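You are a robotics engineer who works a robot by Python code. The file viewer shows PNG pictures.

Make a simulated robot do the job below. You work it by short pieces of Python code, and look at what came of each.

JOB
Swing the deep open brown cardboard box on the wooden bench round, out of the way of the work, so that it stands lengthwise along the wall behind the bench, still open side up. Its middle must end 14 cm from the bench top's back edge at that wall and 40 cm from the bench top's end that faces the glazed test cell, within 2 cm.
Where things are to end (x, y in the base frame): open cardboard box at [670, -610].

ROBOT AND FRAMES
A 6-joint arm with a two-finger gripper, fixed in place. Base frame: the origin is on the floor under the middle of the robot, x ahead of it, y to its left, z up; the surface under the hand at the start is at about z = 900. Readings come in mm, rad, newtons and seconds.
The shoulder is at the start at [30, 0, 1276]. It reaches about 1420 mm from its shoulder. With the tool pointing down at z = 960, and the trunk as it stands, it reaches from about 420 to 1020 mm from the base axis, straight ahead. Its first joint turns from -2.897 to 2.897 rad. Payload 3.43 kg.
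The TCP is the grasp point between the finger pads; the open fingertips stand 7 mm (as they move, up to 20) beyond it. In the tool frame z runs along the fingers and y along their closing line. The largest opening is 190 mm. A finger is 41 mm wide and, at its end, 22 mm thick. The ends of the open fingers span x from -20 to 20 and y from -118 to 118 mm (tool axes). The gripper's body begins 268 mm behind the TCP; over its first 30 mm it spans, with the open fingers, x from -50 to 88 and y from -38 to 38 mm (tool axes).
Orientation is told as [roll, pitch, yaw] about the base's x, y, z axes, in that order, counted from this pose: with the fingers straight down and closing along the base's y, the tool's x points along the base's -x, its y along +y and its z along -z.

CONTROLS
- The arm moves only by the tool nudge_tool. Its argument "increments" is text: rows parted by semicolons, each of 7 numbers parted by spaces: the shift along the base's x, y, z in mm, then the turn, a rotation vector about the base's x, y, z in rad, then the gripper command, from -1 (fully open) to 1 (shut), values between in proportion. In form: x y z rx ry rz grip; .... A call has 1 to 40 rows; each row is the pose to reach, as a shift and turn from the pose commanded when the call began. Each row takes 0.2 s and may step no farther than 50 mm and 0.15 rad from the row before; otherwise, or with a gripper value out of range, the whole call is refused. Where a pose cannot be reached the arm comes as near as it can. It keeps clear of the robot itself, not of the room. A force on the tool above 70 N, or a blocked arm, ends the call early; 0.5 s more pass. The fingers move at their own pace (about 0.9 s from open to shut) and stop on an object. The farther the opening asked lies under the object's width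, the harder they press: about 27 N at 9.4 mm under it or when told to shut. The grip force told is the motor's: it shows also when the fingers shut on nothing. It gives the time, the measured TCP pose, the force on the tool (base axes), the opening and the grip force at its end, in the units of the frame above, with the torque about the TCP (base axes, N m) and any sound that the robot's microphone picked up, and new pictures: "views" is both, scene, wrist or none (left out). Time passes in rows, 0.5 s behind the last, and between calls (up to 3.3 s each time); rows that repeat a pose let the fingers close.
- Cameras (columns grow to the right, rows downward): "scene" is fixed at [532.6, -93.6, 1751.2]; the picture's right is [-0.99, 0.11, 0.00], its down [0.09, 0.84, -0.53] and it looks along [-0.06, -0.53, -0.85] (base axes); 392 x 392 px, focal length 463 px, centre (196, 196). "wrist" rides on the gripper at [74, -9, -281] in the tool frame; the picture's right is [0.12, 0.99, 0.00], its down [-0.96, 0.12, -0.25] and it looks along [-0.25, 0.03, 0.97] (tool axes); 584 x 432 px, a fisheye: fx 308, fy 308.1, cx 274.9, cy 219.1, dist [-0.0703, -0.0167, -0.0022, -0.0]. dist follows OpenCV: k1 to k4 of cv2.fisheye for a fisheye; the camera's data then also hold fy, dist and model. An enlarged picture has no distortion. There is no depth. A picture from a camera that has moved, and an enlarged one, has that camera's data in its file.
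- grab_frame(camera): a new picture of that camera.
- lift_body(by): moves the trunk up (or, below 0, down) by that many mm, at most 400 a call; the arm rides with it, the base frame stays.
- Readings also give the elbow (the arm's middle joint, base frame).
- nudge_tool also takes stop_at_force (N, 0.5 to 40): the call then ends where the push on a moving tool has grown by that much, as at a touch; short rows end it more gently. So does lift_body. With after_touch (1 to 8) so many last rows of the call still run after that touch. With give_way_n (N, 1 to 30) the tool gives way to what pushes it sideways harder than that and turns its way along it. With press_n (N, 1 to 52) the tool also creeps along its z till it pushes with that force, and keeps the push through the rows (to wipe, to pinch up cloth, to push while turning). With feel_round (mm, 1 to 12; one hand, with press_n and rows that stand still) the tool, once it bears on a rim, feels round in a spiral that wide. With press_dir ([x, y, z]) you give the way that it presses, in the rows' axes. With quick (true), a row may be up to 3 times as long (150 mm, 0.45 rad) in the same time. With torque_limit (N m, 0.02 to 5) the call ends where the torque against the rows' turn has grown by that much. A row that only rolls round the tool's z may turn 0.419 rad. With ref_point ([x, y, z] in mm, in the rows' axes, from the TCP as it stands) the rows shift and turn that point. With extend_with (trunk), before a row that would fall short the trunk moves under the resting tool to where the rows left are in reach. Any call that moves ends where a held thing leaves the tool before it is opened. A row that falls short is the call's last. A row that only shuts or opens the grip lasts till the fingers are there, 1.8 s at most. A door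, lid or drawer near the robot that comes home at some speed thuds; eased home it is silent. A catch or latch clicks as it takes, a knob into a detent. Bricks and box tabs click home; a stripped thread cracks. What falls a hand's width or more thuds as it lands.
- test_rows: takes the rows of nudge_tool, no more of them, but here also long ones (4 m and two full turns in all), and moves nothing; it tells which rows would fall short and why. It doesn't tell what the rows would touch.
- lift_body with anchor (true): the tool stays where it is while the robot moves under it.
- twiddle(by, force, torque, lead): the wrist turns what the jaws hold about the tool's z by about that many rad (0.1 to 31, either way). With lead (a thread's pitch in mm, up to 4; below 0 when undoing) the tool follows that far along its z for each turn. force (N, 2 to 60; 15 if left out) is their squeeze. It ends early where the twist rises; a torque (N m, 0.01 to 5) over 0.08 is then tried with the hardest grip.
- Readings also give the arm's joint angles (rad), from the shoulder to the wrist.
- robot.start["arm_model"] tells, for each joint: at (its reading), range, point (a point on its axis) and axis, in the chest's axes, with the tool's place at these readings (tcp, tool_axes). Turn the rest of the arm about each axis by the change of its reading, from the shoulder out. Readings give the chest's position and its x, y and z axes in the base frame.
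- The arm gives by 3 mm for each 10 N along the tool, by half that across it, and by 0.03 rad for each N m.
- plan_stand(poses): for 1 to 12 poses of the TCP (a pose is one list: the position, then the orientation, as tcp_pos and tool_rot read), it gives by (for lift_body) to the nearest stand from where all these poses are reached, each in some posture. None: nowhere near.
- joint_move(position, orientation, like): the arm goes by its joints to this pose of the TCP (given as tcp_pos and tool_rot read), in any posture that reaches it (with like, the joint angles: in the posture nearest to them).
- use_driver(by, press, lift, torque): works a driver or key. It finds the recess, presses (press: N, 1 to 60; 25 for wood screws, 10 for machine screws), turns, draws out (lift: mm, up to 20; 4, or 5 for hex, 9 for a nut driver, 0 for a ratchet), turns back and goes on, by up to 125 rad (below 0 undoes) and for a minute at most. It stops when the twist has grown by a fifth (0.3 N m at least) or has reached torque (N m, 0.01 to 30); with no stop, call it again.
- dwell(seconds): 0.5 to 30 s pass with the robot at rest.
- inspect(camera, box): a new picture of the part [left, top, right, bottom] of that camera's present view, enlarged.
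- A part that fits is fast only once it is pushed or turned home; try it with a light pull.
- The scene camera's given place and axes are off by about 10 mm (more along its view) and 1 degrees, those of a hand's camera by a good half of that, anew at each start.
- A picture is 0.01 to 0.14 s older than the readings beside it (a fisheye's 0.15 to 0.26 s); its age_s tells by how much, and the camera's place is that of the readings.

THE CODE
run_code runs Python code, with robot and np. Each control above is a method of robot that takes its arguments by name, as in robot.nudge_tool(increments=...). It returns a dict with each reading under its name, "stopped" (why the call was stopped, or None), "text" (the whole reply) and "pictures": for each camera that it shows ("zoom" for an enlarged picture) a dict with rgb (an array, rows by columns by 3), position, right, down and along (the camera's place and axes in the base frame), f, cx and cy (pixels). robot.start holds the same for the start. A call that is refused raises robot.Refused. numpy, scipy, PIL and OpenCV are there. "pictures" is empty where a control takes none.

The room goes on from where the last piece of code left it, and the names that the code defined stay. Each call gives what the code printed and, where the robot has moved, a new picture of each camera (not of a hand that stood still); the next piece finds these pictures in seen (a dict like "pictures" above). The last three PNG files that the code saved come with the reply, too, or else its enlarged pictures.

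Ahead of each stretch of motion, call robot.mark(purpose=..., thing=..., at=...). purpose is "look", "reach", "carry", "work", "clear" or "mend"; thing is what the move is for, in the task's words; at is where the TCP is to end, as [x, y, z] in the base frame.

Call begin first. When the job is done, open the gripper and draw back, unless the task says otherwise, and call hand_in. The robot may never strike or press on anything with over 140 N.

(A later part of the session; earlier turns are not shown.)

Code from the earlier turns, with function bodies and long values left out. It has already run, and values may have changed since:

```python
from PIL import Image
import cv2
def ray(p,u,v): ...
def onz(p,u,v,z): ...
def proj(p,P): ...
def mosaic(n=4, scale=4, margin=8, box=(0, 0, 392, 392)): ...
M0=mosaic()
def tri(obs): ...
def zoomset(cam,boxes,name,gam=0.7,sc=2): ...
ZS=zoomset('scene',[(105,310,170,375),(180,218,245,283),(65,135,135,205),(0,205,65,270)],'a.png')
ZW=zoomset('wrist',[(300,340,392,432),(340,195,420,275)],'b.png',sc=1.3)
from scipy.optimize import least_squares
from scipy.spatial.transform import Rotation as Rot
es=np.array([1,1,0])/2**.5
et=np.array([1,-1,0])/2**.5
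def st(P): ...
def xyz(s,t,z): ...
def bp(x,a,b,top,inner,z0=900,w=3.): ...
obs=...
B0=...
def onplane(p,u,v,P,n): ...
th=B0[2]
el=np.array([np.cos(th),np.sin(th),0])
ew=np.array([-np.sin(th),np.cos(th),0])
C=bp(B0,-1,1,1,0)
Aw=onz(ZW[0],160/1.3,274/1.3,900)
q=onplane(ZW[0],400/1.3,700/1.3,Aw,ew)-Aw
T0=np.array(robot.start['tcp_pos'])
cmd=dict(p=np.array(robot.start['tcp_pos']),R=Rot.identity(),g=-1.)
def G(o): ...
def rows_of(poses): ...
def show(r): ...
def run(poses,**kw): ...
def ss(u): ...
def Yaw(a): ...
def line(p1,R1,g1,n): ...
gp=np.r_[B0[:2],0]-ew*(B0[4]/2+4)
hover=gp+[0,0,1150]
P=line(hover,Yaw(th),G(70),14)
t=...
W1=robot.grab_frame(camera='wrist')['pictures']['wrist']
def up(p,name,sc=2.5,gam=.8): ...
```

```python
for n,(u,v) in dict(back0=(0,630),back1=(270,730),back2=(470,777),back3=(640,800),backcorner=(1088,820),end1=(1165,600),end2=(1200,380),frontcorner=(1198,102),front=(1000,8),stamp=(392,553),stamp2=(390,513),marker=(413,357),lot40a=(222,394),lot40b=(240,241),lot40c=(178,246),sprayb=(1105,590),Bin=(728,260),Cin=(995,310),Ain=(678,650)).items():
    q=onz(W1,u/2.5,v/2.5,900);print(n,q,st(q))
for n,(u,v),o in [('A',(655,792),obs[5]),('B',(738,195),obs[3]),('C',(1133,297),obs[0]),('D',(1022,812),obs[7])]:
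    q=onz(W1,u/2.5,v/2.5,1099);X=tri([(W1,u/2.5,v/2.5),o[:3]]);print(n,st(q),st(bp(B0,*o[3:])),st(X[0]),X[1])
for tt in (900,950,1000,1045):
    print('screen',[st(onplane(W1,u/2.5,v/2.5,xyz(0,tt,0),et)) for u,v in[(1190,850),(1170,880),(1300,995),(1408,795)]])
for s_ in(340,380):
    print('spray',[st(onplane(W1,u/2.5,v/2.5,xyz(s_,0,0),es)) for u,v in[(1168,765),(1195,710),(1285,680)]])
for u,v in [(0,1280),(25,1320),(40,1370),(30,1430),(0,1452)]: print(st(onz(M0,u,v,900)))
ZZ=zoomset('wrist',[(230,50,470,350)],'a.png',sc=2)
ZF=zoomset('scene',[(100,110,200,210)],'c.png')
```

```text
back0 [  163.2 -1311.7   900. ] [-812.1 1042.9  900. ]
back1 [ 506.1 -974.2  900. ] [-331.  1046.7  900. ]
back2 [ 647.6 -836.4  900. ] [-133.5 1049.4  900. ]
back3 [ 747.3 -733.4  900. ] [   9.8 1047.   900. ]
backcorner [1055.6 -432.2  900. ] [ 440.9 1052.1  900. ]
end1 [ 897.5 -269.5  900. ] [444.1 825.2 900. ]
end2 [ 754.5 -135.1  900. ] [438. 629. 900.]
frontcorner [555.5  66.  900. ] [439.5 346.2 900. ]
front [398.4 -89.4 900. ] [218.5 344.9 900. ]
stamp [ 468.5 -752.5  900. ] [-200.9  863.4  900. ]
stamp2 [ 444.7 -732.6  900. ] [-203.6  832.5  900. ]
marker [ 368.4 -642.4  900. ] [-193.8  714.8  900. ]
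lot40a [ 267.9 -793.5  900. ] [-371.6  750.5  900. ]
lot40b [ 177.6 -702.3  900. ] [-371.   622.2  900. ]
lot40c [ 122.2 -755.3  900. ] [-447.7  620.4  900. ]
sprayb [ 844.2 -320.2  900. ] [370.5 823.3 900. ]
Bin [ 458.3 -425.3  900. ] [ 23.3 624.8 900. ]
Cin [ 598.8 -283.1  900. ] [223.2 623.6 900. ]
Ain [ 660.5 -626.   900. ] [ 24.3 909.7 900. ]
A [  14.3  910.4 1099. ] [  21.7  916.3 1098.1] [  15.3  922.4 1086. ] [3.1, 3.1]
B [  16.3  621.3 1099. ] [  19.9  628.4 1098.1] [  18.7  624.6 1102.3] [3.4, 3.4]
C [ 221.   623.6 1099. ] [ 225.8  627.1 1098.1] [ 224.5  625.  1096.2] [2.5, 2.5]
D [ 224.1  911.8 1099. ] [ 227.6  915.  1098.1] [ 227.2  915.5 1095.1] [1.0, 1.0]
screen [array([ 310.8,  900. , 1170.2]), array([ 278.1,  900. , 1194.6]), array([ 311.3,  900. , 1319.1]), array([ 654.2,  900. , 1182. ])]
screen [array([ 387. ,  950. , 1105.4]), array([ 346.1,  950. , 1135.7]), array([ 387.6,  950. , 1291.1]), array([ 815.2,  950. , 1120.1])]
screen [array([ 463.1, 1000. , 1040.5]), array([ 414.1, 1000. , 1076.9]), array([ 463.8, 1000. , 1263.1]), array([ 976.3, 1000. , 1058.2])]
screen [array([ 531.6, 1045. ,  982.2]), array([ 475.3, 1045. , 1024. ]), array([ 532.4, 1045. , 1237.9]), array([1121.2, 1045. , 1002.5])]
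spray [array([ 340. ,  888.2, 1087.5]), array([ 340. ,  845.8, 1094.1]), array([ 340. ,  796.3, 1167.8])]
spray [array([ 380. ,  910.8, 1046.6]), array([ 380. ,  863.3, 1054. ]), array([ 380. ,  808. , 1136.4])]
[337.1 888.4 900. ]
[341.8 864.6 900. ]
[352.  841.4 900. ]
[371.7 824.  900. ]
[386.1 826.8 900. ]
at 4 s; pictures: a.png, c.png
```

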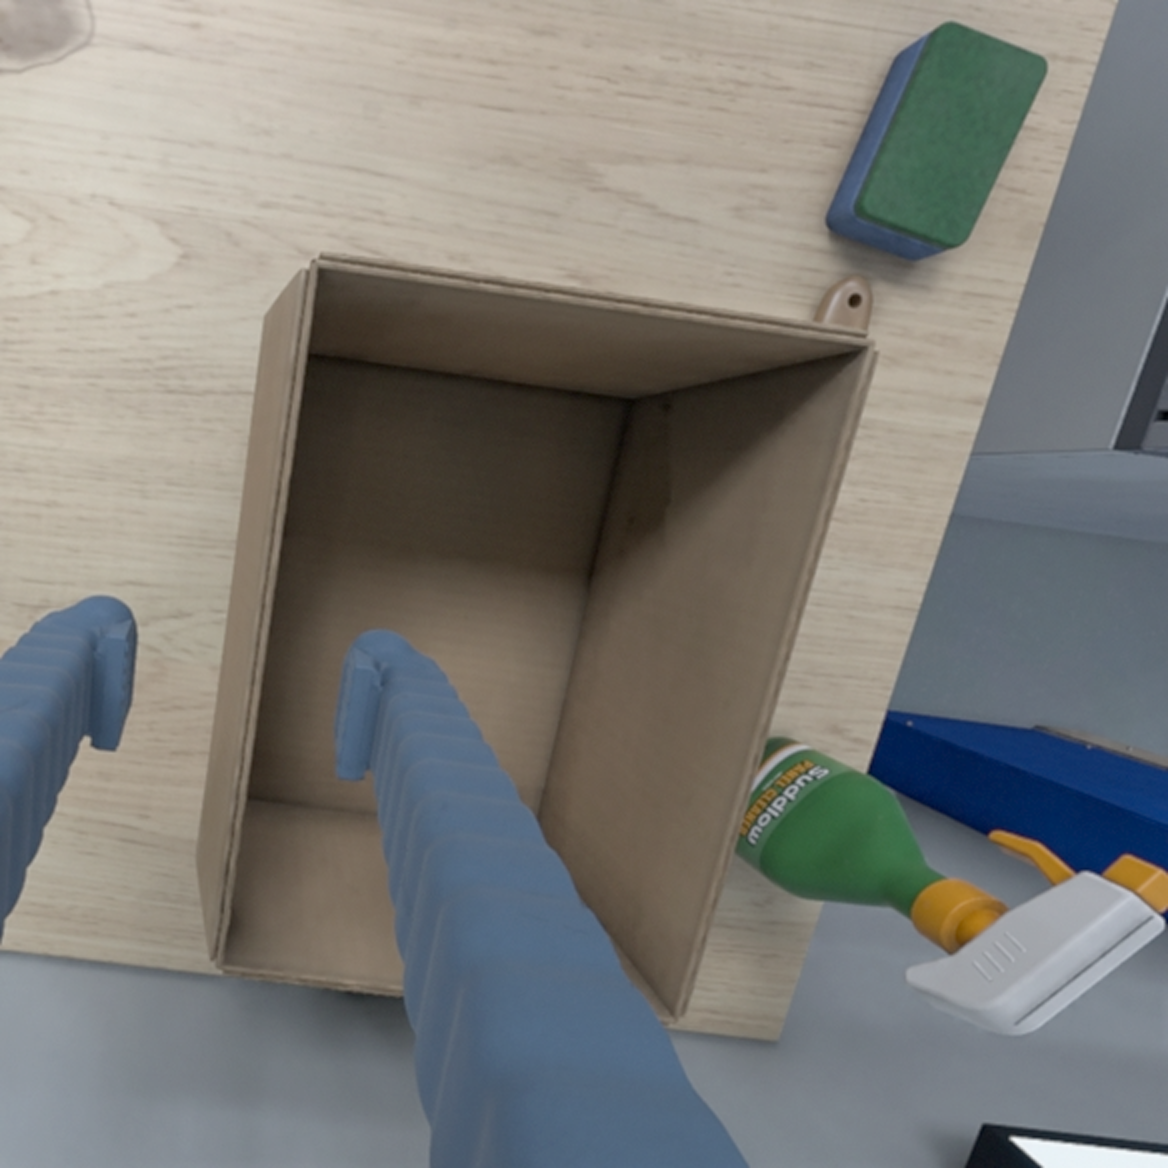

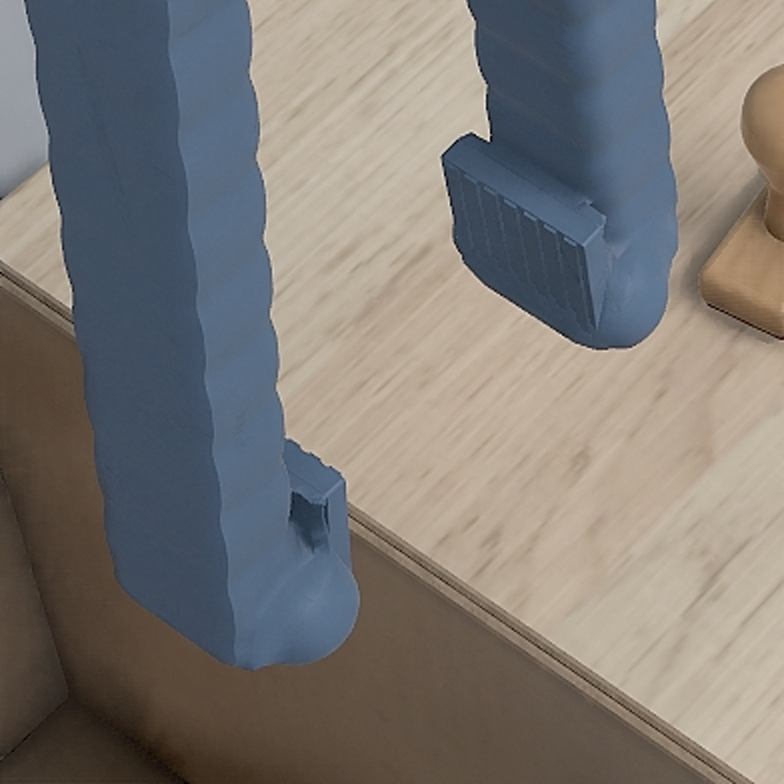

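```python
g1=xyz(12.5,769.5,1075)
robot.mark(purpose='reach',thing='open cardboard box',at=[float(a) for a in g1])
P=line(g1,Yaw(np.radians(-44.9)),G(46),5)
P+=[(g1,P[-1][1],1.)]
r2=run(P)
W2=robot.grab_frame(camera='wrist')['pictures']['wrist'];up(W2,'w2.png')
ZF=zoomset('scene',[(110,150,210,250),(0,130,240,370)],'c.png')
```

```text
clock: 5.8
tcp_pos: [551.2, -535.7, 1075.3]
tool_rot: [-0.001, 0.003, -0.786]
contact_force: [0.0, -0.4, 0.1]
ft_torque: [-0.07, 0.0, 0.01]
opening: 11.3
grasp_force: 26.9
joint angles: [0.798, 0.635, 0.0, 1.564, -0.002, 0.946, -0.01]
elbow: [289.8, -267.0, 1711.3]
joints allow a turn about the tool's z of: [2.967, -2.967]
trunk travel left (down, up): [-253.0, 187.0]
chest position: [0.7, -1.0, 1274.4]
chest axes: [[1.0, 0.0001, -0.0007], [-0.0001, 1.0, 0.0001], [0.0007, -0.0001, 1.0]]
at 6 s; pictures: scene, wrist, w2.png, c.png
```

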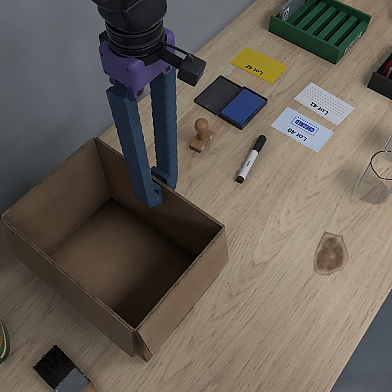

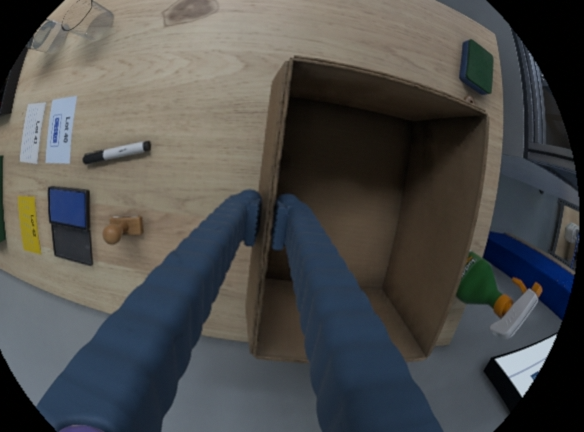

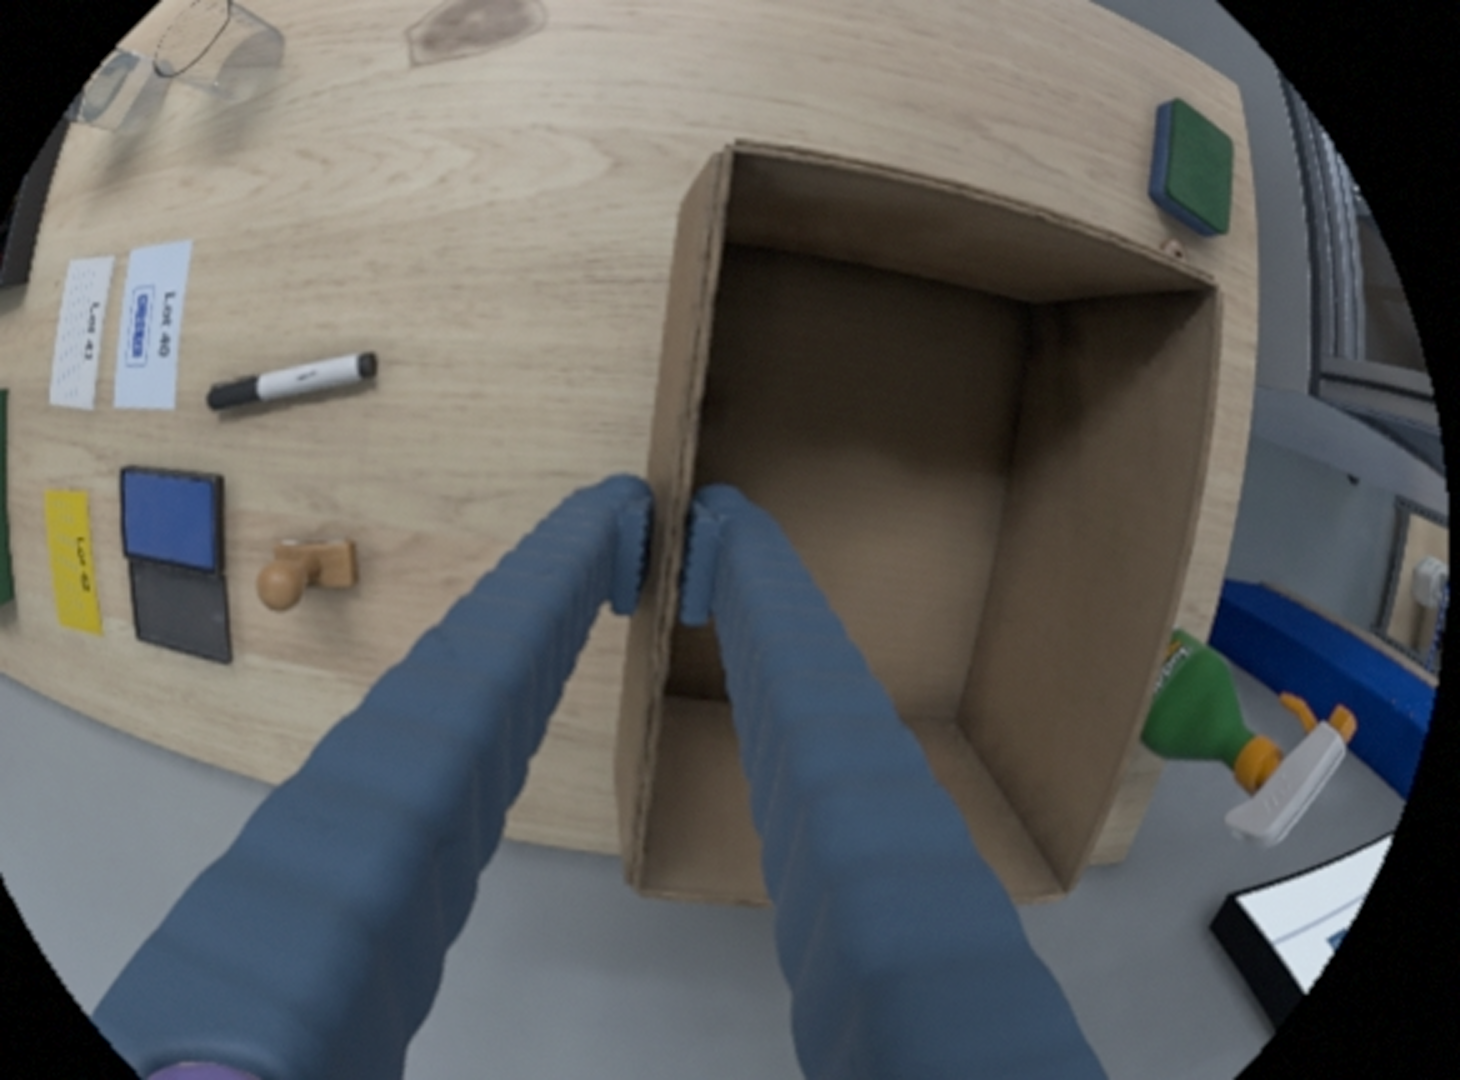

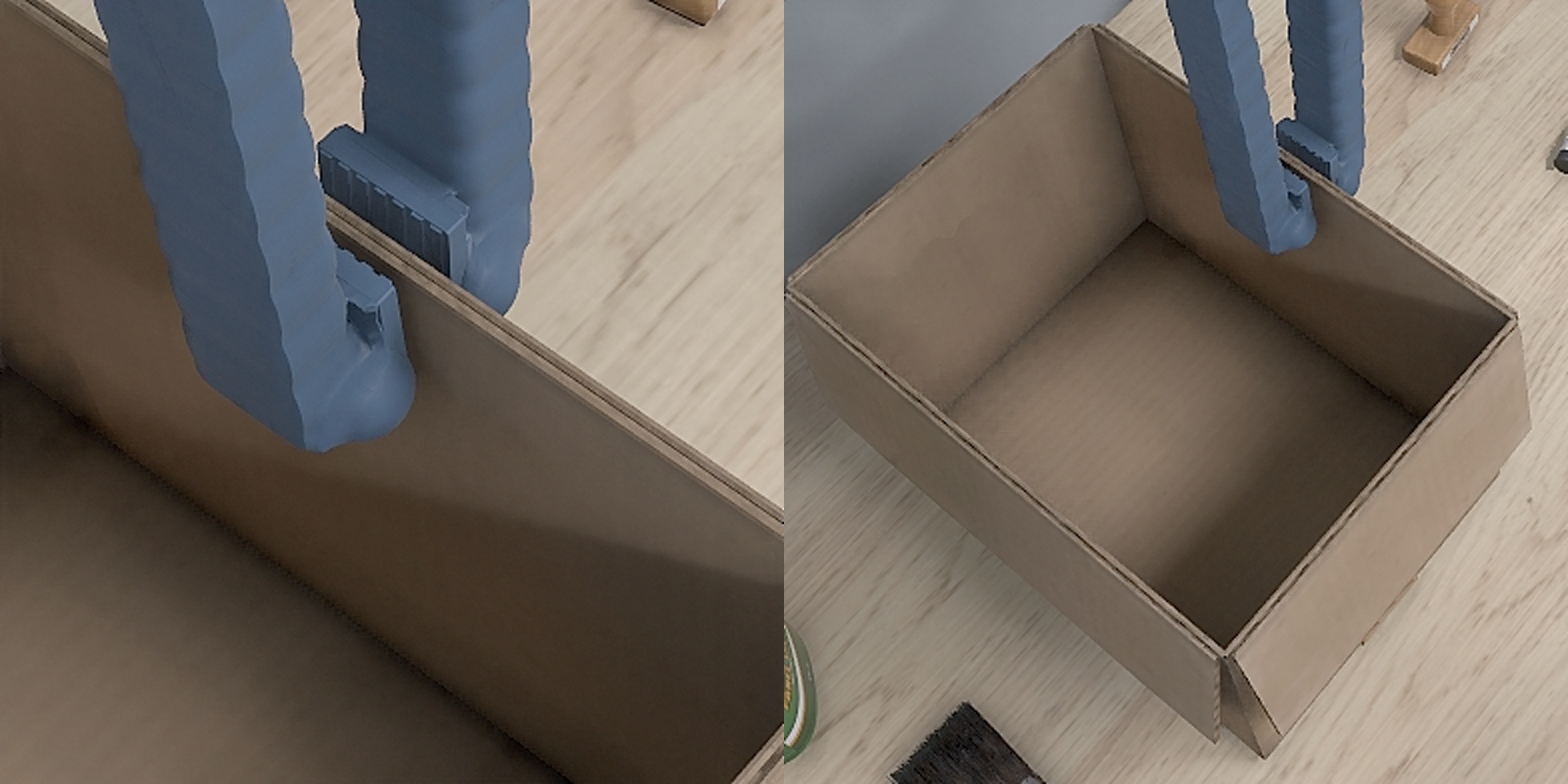

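```python
for n,(u,v) in dict(A=(638,885),B=(735,148),C=(1212,290),D=(1065,890)).items(): print(n,st(onz(W2,u/2.5,v/2.5,1098)))
print(st(np.array(r2['tcp_pos'])))
fin=xyz(42,797,1075)
robot.mark(purpose='carry',thing='open cardboard box',at=[float(a) for a in fin])
P=line(xyz(8,757,1107),cmd['R'],1.,5)
r3=run(P)
W3=robot.grab_frame(camera='wrist')['pictures']['wrist'];up(W3,'w3.png')
ZF=zoomset('scene',[(110,150,210,250),(0,130,260,390)],'c.png')
```

```text
A [   6.   912.7 1098. ]
B [   8.9  620.6 1098. ]
C [ 215.7  624.6 1098. ]
D [ 217.   914.4 1098. ]
[  11.   768.6 1075.3]
clock: 7.2
tcp_pos: [539.7, -530.0, 1107.7]
tool_rot: [-0.001, 0.001, -0.786]
contact_force: [0.5, -0.1, -1.8]
ft_torque: [-0.12, 0.15, 0.0]
opening: 11.3
grasp_force: 27.3
joint angles: [0.803, 0.585, 0.0, 1.576, -0.002, 0.983, -0.016]
elbow: [274.6, -253.6, 1727.8]
joints allow a turn about the tool's z of: [2.967, -2.967]
trunk travel left (down, up): [-253.0, 187.0]
chest position: [0.5, -0.8, 1273.1]
chest axes: [[1.0, 0.0001, -0.0008], [-0.0001, 1.0, 0.0001], [0.0008, -0.0001, 1.0]]
at 7 s; pictures: scene, wrist, w3.png, c.png
```

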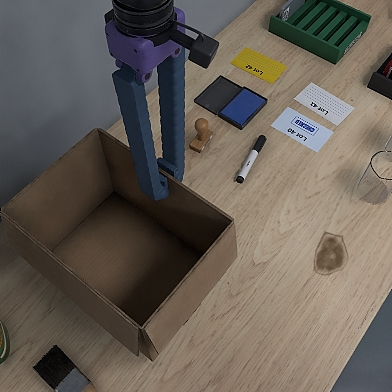

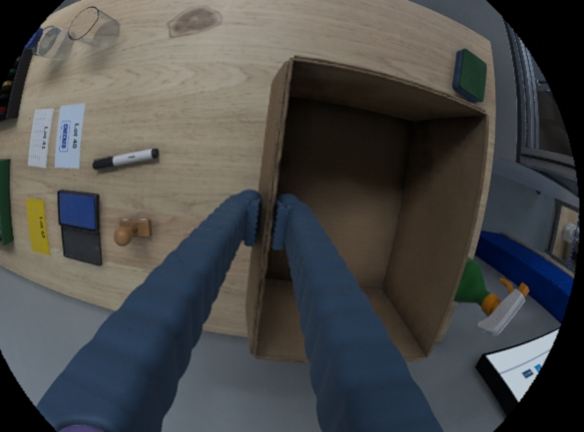

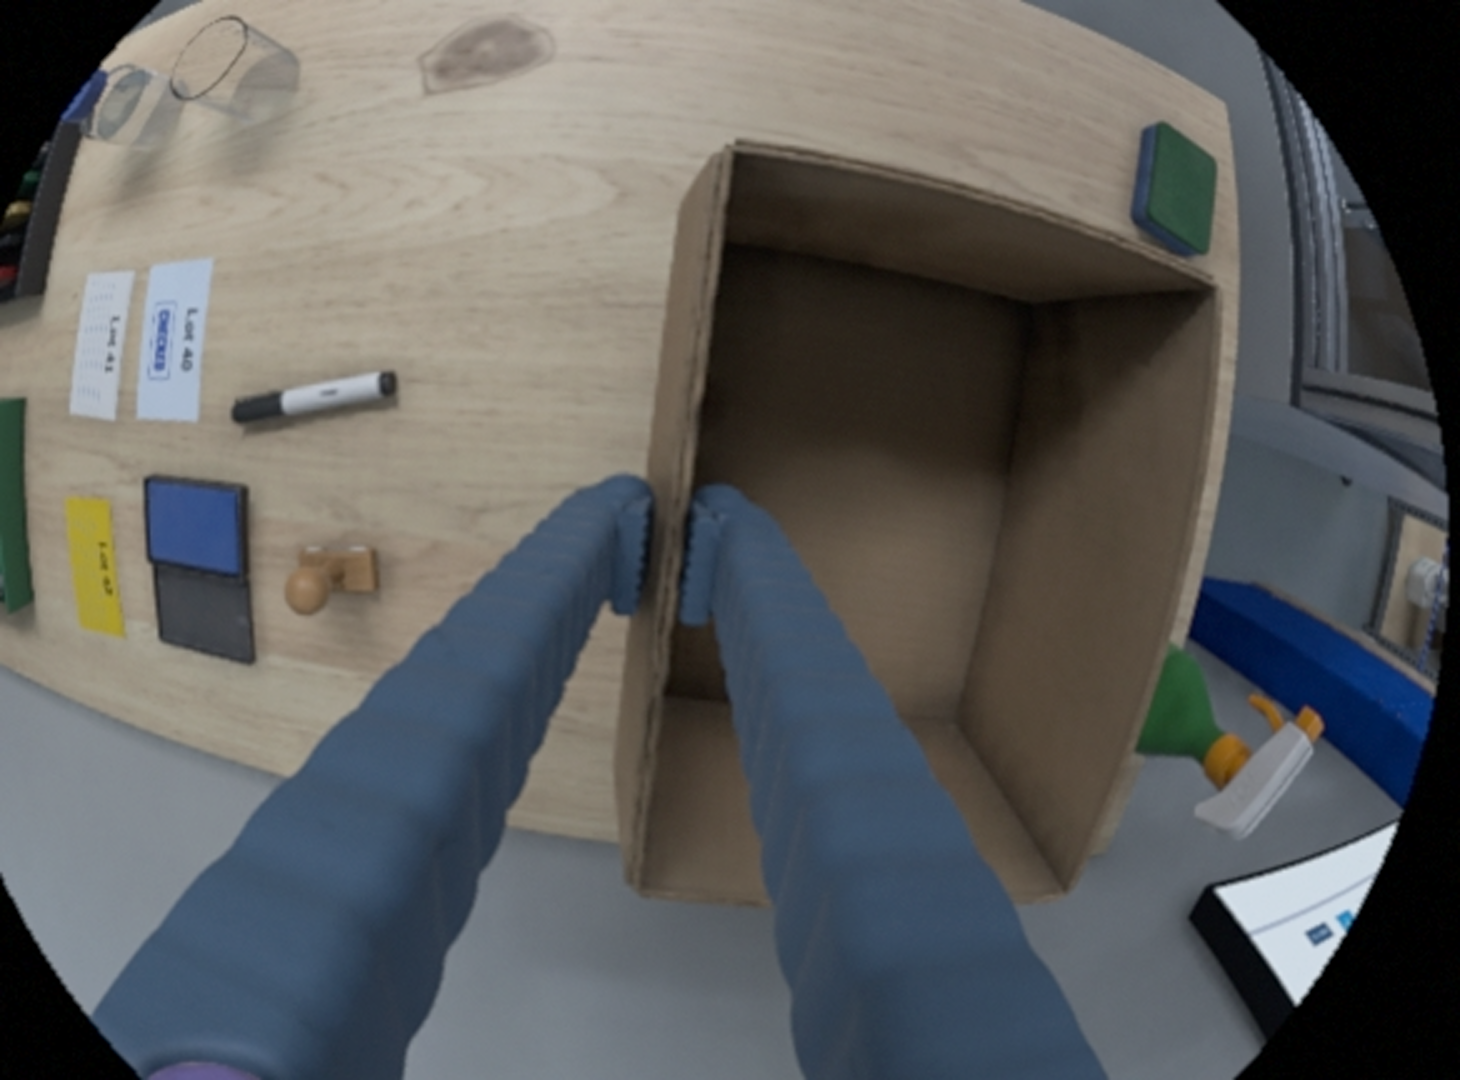

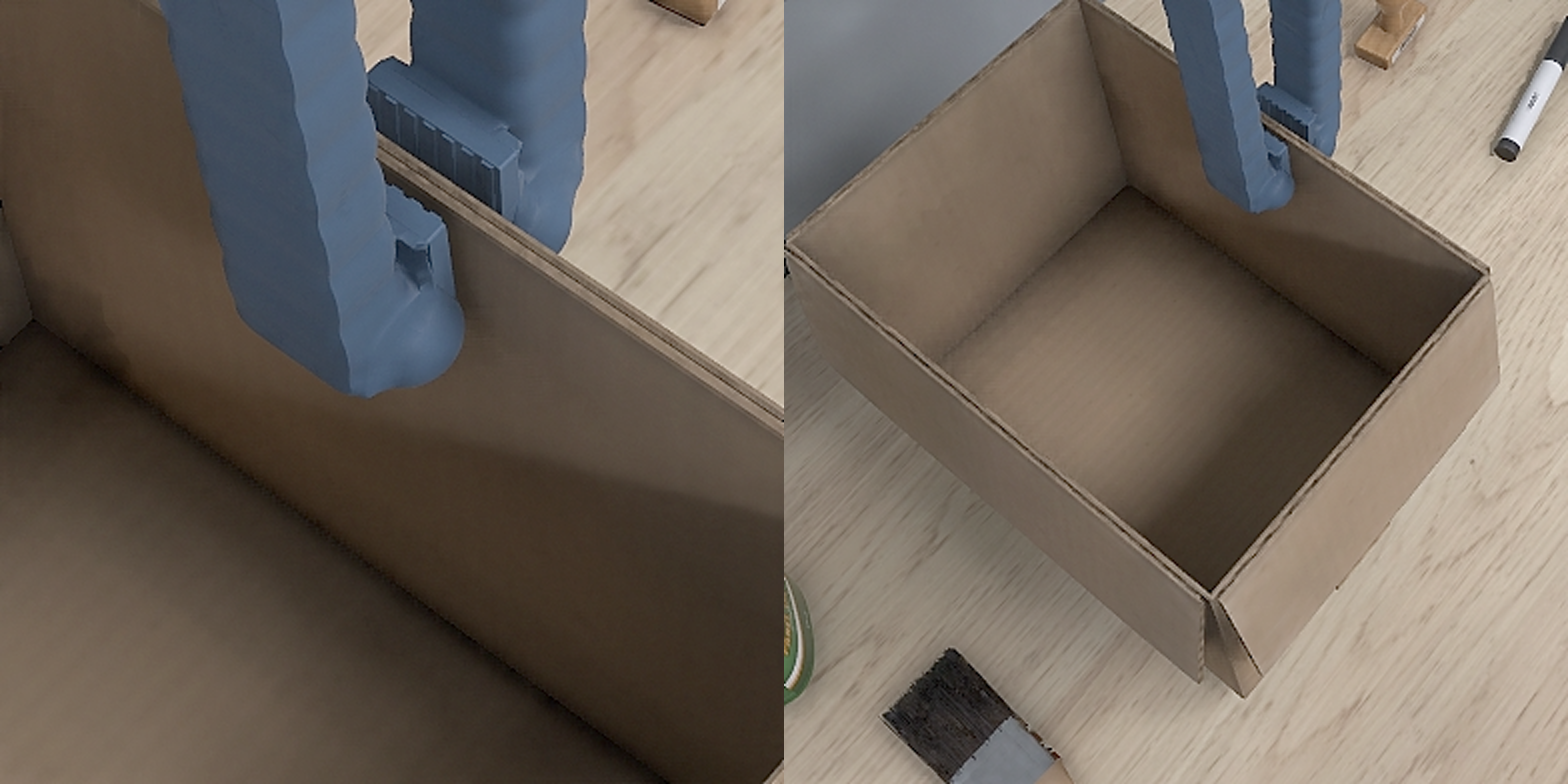

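```python
T3=np.array(r3['tcp_pos'])
print('pad mid bias',st(onz(W3,667/2.5,565/2.5,T3[2]+14))-st(T3), proj(W3,T3)*2.5, proj(W3,T3+[0,0,14])*2.5)
N=26
P=[];log=[]
out=np.array([(1,147),(-19,144),(-19,-144),(4,-167),(210,-167),(233,-144),(233,144),(210,167),(4,167)],float)
poly=np.vstack([np.linspace(out[i],out[(i+1)%len(out)],30) for i in range(len(out))])
for i in range(1,N+1):
    u=i/N
    ph=np.radians(89.9)*ss(u/0.88)
    s_=8+(44-8)*ss((u-.25)/.7)
    t_=757-9*ss(u/.4)+(799-748)*ss((u-.58)/.42)
    z_=1107-22*ss((u-.65)/.35)
    P.append((xyz(s_,t_,z_),Yaw(np.radians(-44.9)-ph),1.))
    q=np.c_[s_+poly[:,0]*np.cos(ph)-poly[:,1]*np.sin(ph),t_+poly[:,0]*np.sin(ph)+poly[:,1]*np.cos(ph)]
    log.append([np.degrees(ph),s_,t_,z_,1047-q[:,1].max(),np.linalg.norm(q-[335,850],axis=1).min(),np.linalg.norm(q-[-195,850],axis=1).min(),q[:,0].max()])
print(np.array(log))
print(robot.test_rows(increments=rows_of(P))['text'])
```

```text
pad mid bias [-5.8  2.6 14. ] [684.1 550.2] [683.8 559.9]
[[   0.5    8.   756.8 1107.   121.4   94.9  183.2  242.2]
 [   1.9    8.   756.1 1107.   116.9   97.   180.7  245.7]
 [   4.2    8.   755.2 1107.   109.8  100.2  176.5  251. ]
 [   7.3    8.   754.  1107.   100.7  103.5  170.2  257.4]
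 [  11.     8.   752.8 1107.    90.2  106.6  161.7  264.2]
 [  15.3    8.   751.5 1107.    79.   108.5  150.9  270.7]
 [  20.1    8.1  750.3 1107.    67.8  108.4  138.8  276.4]
 [  25.3    8.7  749.2 1107.    57.1  105.2  126.8  280.9]
 [  30.8    9.9  748.4 1107.    47.6   98.4  115.5  283.7]
 [  36.5   11.5  748.  1107.    39.8   87.8  105.6  284.4]
 [  42.4   13.5  748.  1107.    34.1   73.3   97.8  282.7]
 [  48.2   15.9  748.  1107.    29.3   61.4   89.8  280.3]
 [  54.1   18.5  748.  1107.    25.8   62.1   80.6  276.9]
 [  59.8   21.3  748.  1107.    25.2   63.9   75.4  271.3]
 [  65.3   24.2  748.  1107.    27.1   73.7   74.9  263.8]
 [  70.4   27.2  749.  1107.    30.2   89.2   76.2  254.9]
 [  75.1   30.1  752.2 1107.    32.7  102.6   75.7  245.4]
 [  79.4   33.   757.  1106.1   34.5  112.7   74.2  235.8]
 [  83.    35.6  763.  1104.    35.2  119.6   72.5  226.9]
 [  86.    38.   769.7 1101.1   34.8  123.6   71.1  219.3]
 [  88.2   40.1  776.7 1097.6   32.8  125.4   70.4  213.7]
 [  89.5   41.9  783.5 1094.    29.3  125.6   70.5  210.6]
 [  89.9   43.1  789.6 1090.6   24.2  124.8   71.2  210.5]
 [  89.9   43.8  794.5 1087.7   19.3  124.1   72.   211.2]
 [  89.9   44.   797.8 1085.7   16.   123.9   72.1  211.4]
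 [  89.9   44.   799.  1085.    14.7  123.9   72.2  211.4]]
every row is in reach
at 7 s; pictures: scene, wrist
```

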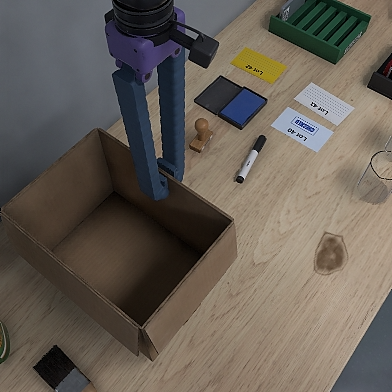

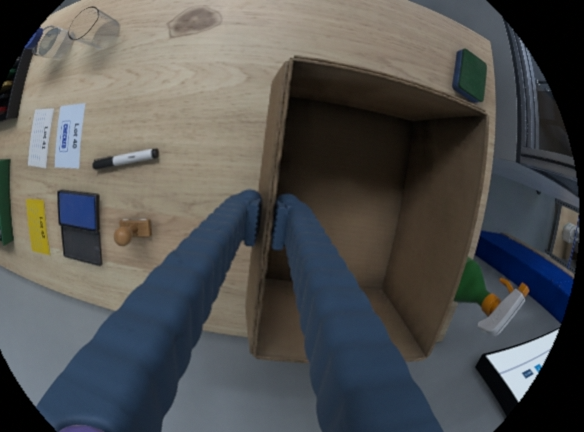

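```python
robot.mark(purpose='carry',thing='open cardboard box',at=[float(a) for a in xyz(44,799,1075)])
r4=run(P)
T4=np.array(r4['tcp_pos']);print(st(T4))
W4=robot.grab_frame(camera='wrist')['pictures']['wrist'];up(W4,'w4.png')
M4=mosaic();Image.fromarray(M4['rgb']).save('m4.png')
```

```text
clock: 12.9
tcp_pos: [593.3, -531.0, 1084.4]
tool_rot: [0.003, -0.003, -2.351]
contact_force: [-1.3, -0.5, -0.5]
ft_torque: [0.1, 0.1, -0.02]
opening: 11.3
grasp_force: 27.2
joint angles: [0.756, 0.665, 0.0, 1.477, 0.0, 0.995, 1.595]
elbow: [311.6, -267.2, 1695.8]
joints allow a turn about the tool's z of: [1.396, -4.538]
trunk travel left (down, up): [-253.0, 187.0]
chest position: [0.4, -0.9, 1273.1]
chest axes: [[1.0, 0.0, -0.0007], [0.0, 1.0, 0.0001], [0.0007, -0.0001, 1.0]]
[  44.1  795.  1084.4]
at 13 s; pictures: scene, wrist, w4.png, m4.png
```

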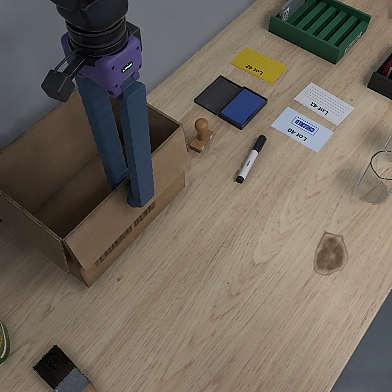

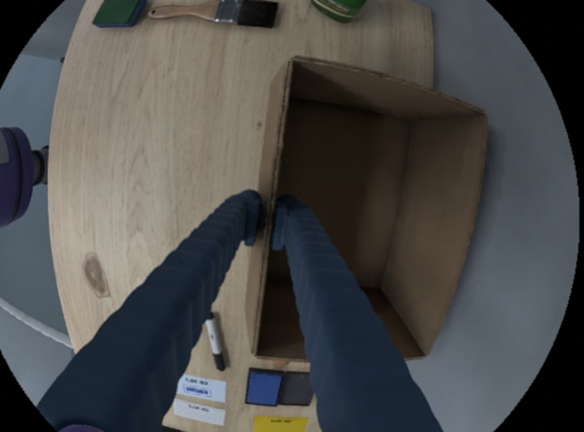

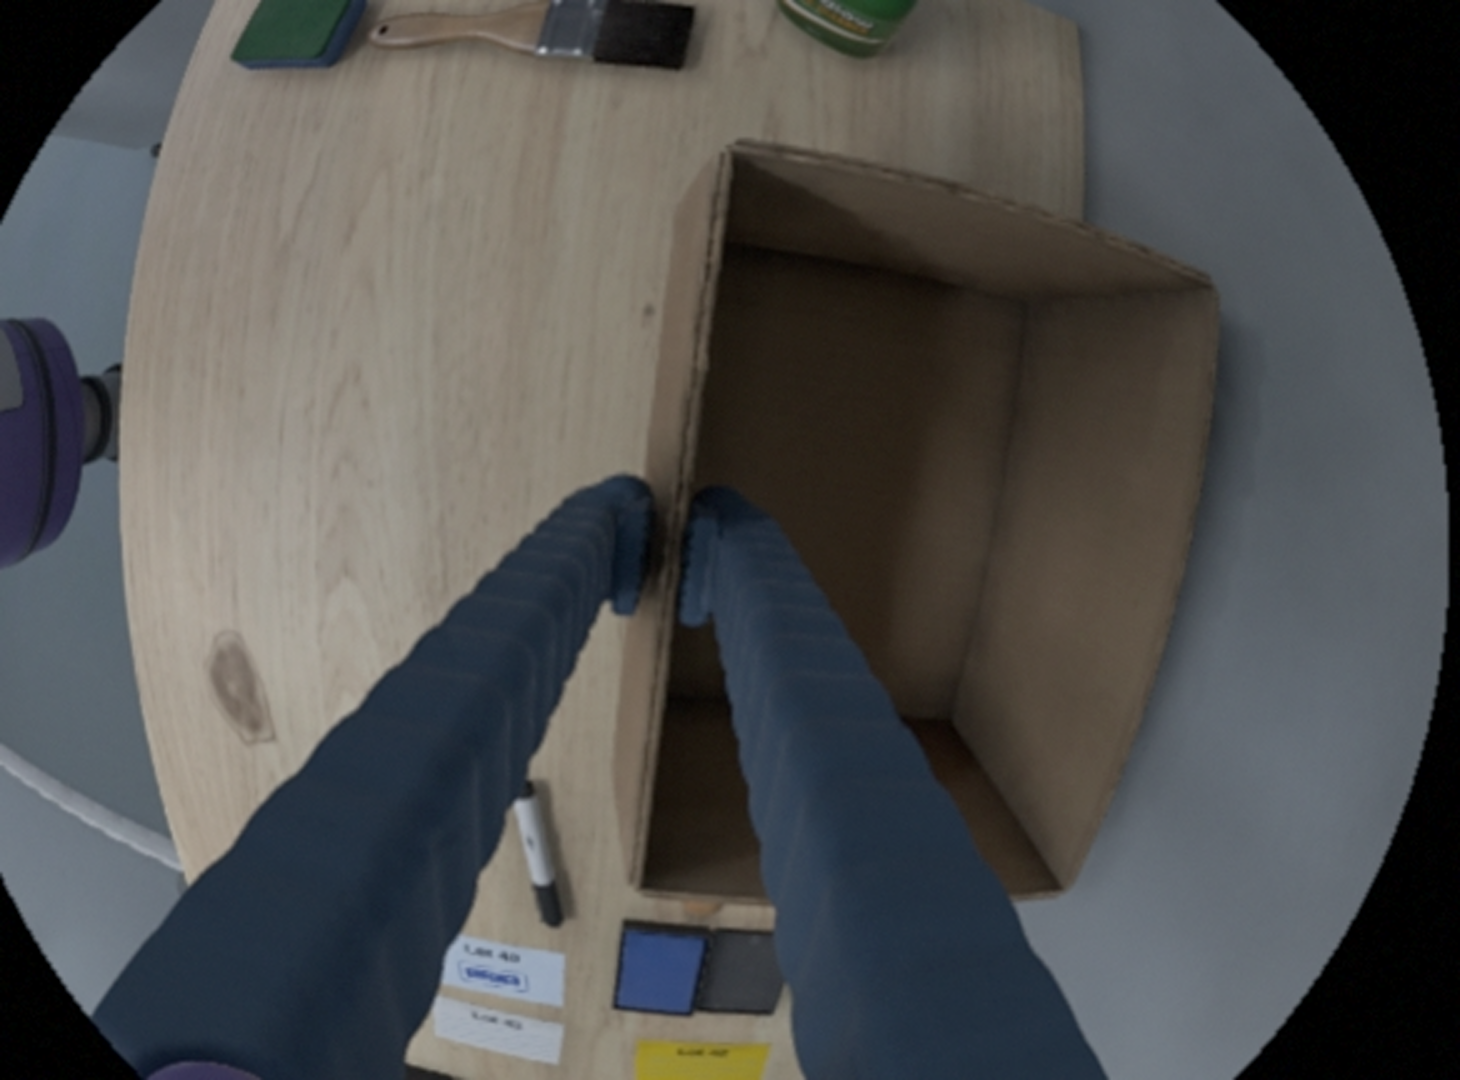

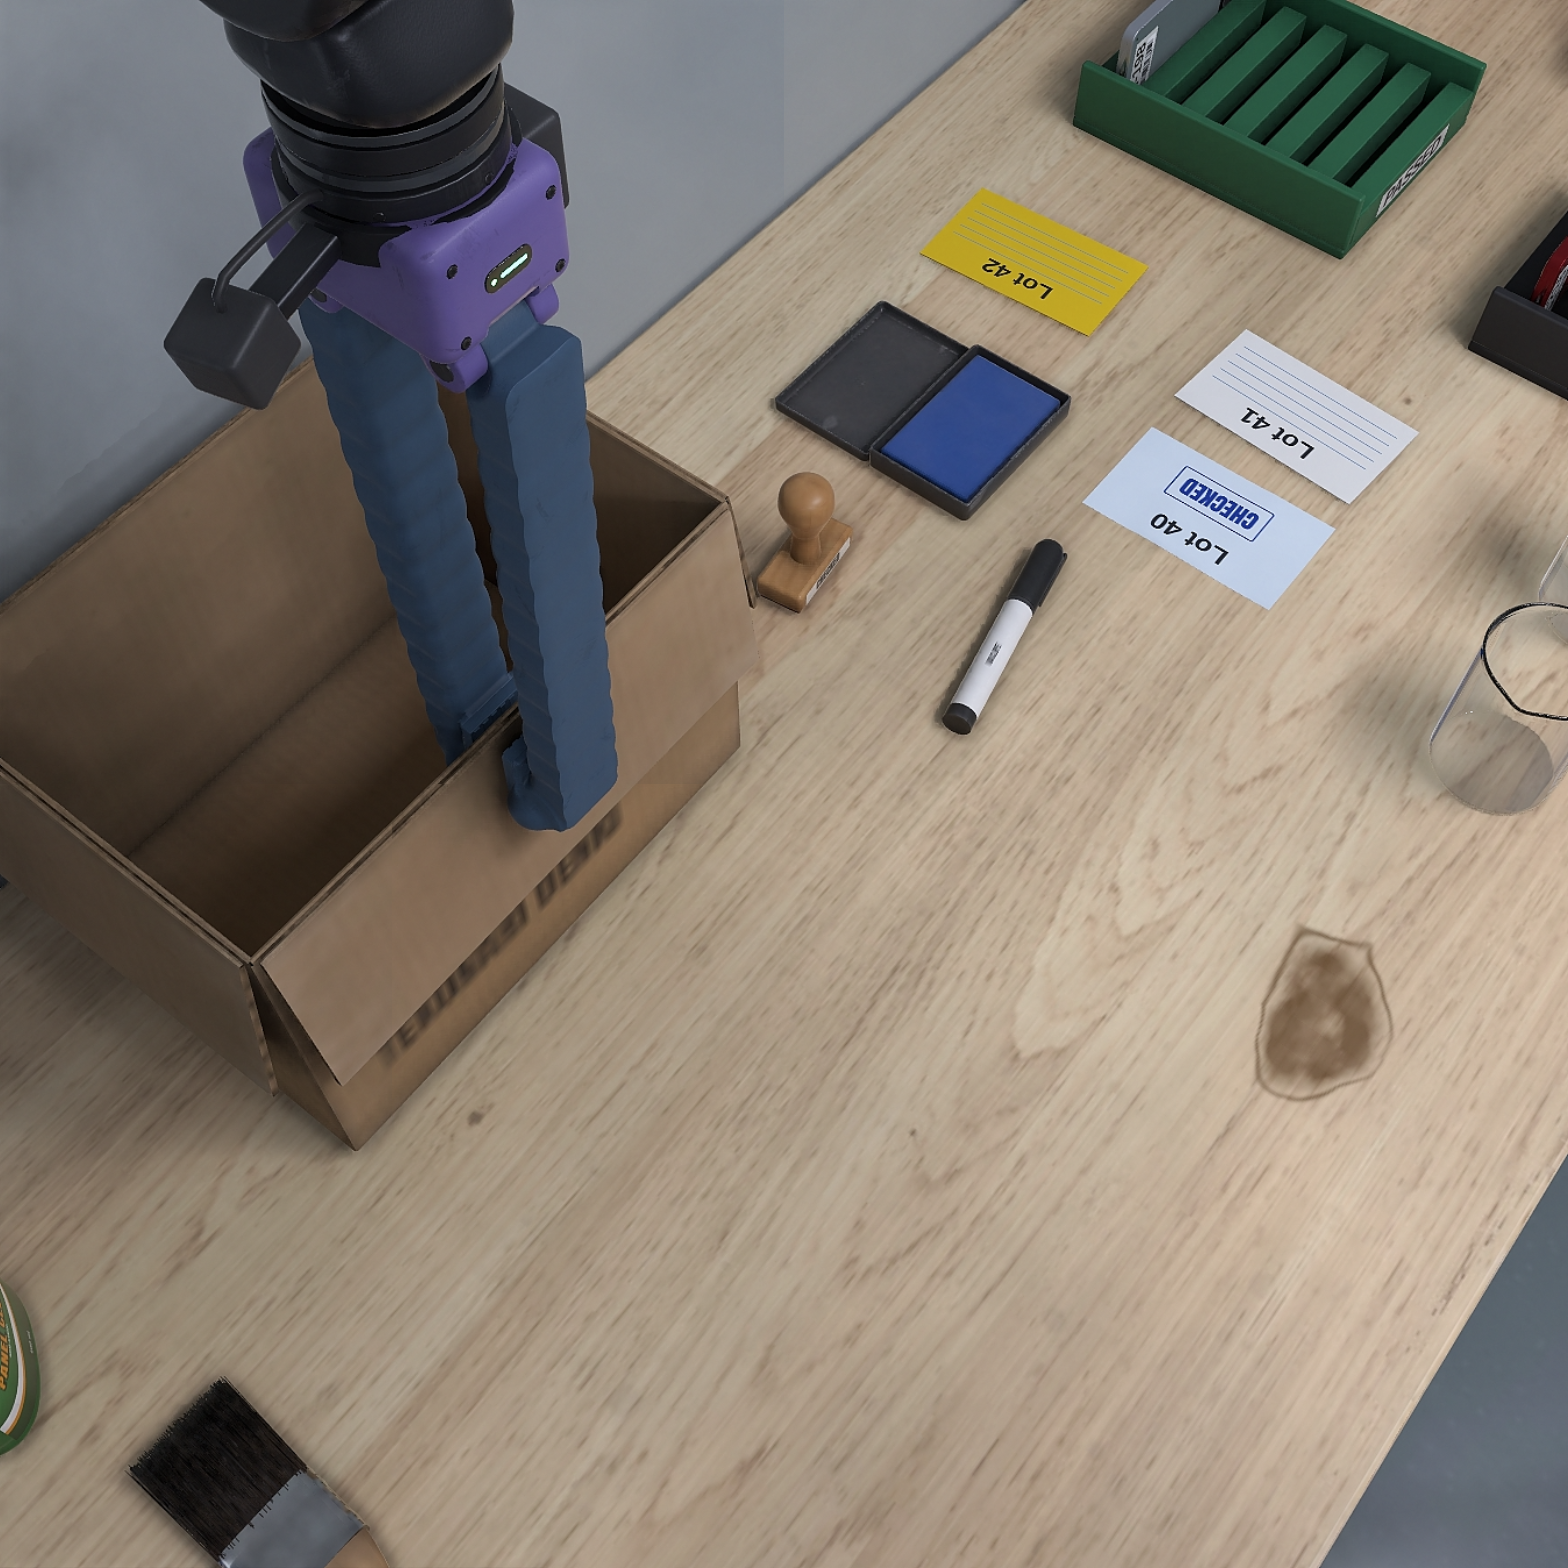

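```python
dz=T4[2]-1075.3
R=[st(onz(W4,u/2.5,v/2.5,1098+dz)) for u,v in[(638,886),(735,148),(1212,290),(1063,890)]];print(R,np.mean(R,0))
for n,(u,v) in dict(corner=(1079,25),back=(1084,215),end=(1010,2),front=(120,430),front2=(185,870),front3=(215,0)).items(): print(n,st(onz(W4,u/2.5,v/2.5,900)))
for n,(u,v,z) in dict(Bbot=(356,1149,900+dz),Abot=(739,746,900+dz),Btop=(251,966,1098+dz),Atop=(727,500,1098+dz),Cin=(128,853,903+dz),back=(3,885,900),back2=(590,378,900)).items(): print(n,st(onz(M4,u,v,z)))
print(robot.grab_frame(camera='scene')['text'])
```

```text
[array([-100.6,  793.9, 1107.1]), array([ 192.1,  794.3, 1107.1]), array([ 190.2, 1001.3, 1107.1]), array([-101. , 1005. , 1107.1])] [  45.2  898.6 1107.1]
corner [ 437.8 1044.7  900. ]
back [ 265.7 1043.7  900. ]
end [431.9 983.8 900. ]
front [ 37.2 343.8 900. ]
front2 [-399.7  342.3  900. ]
front3 [423.1 346.2 900. ]
Bbot [190.  802.1 909.1]
Abot [-101.2  806.3  909.1]
Btop [ 191.8  802.7 1107.1]
Atop [-103.4  809.8 1107.1]
Cin [ 151.5 1010.4  912.1]
back [ 203.  1054.5  900. ]
back2 [-259.  1058.4  900. ]
taken
at 13 s; pictures: none, as the robot has not moved
```

```python
P=line(xyz(41,802.5,1074.5),Yaw(np.radians(-135.1)),1.,4)
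robot.mark(purpose='carry',thing='open cardboard box',at=[float(a) for a in P[-1][0]])
r5=run(P,stop_at_force=6)
T5=np.array(r5['tcp_pos']);print(st(T5))
ZF=zoomset('scene',[(55,230,125,300),(150,130,220,200)],'c.png')
```

```text
clock: 14.0
tcp_pos: [595.2, -538.3, 1075.2]
tool_rot: [0.004, 0.002, -2.358]
contact_force: [0.1, 0.2, -0.7]
ft_torque: [0.15, -0.2, 0.1]
opening: 11.3
grasp_force: 26.8
joint angles: [0.763, 0.681, 0.0, 1.47, 0.002, 0.988, 1.593]
elbow: [315.6, -274.8, 1691.6]
joints allow a turn about the tool's z of: [1.396, -4.538]
trunk travel left (down, up): [-253.0, 187.0]
chest position: [0.6, -1.1, 1273.1]
chest axes: [[1.0, 0.0, -0.0008], [0.0, 1.0, 0.0003], [0.0008, -0.0003, 1.0]]
[  40.2  801.5 1075.2]
at 14 s; pictures: scene, wrist, c.png
```

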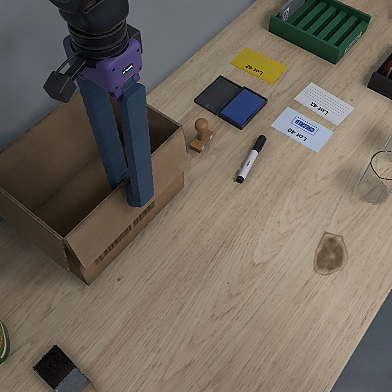

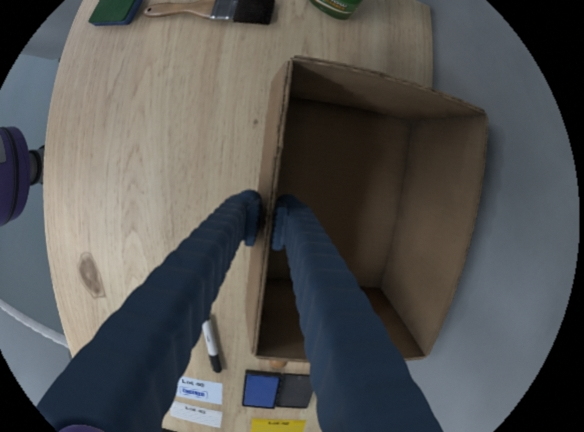

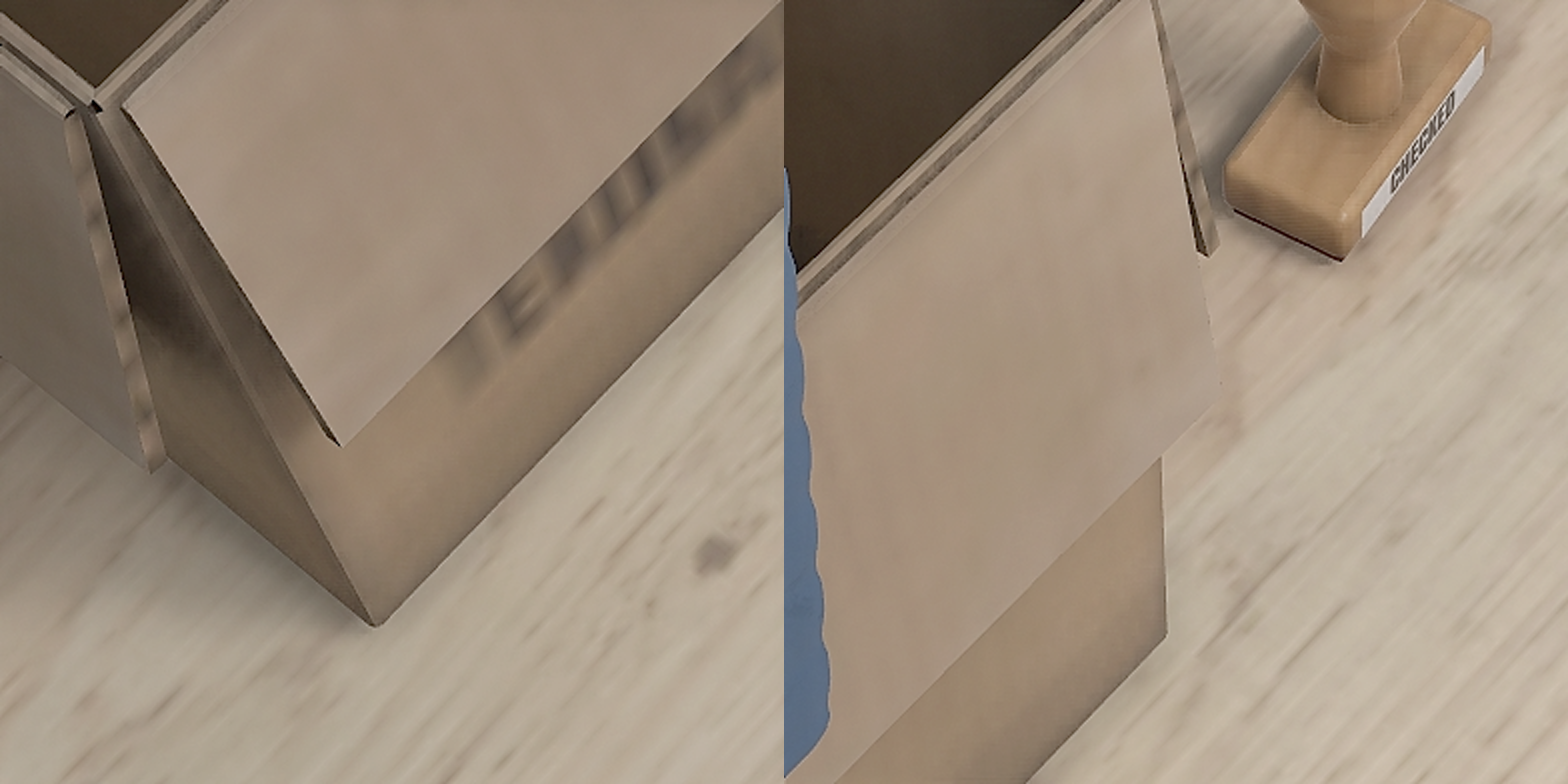

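```python
p0=cmd['p'].copy();R0=cmd['R']
end=p0+[0,0,125]-et*30
robot.mark(purpose='clear',thing='open cardboard box',at=[float(a) for a in end])
P=[(p0,R0,G(55))]
for i in range(1,8):
    u=i/7
    P.append((p0+np.array([0,0,125])*ss(u)-et*30*ss((u-.35)/.65),R0,G(55+135*u)))
r6=run(P)
W6=robot.grab_frame(camera='wrist')['pictures']['wrist'];up(W6,'w6.png',gam=.65)
M6=mosaic();Image.fromarray(M6['rgb']).save('m6.png')
```

```text
clock: 16.5
tcp_pos: [574.1, -518.2, 1201.2]
tool_rot: [0.003, -0.002, -2.358]
contact_force: [0.1, -0.5, 0.1]
ft_torque: [-0.01, -0.04, -0.05]
opening: 189.9
grasp_force: 0.0
joint angles: [0.759, 0.545, 0.0, 1.415, -0.003, 1.178, 1.6]
elbow: [272.1, -230.7, 1740.4]
joints allow a turn about the tool's z of: [1.396, -4.538]
trunk travel left (down, up): [-253.0, 187.0]
chest position: [0.3, -0.9, 1273.1]
chest axes: [[1.0, 0.0, -0.0006], [0.0, 1.0, 0.0002], [0.0006, -0.0002, 1.0]]
at 17 s; pictures: scene, wrist, w6.png, m6.png
```

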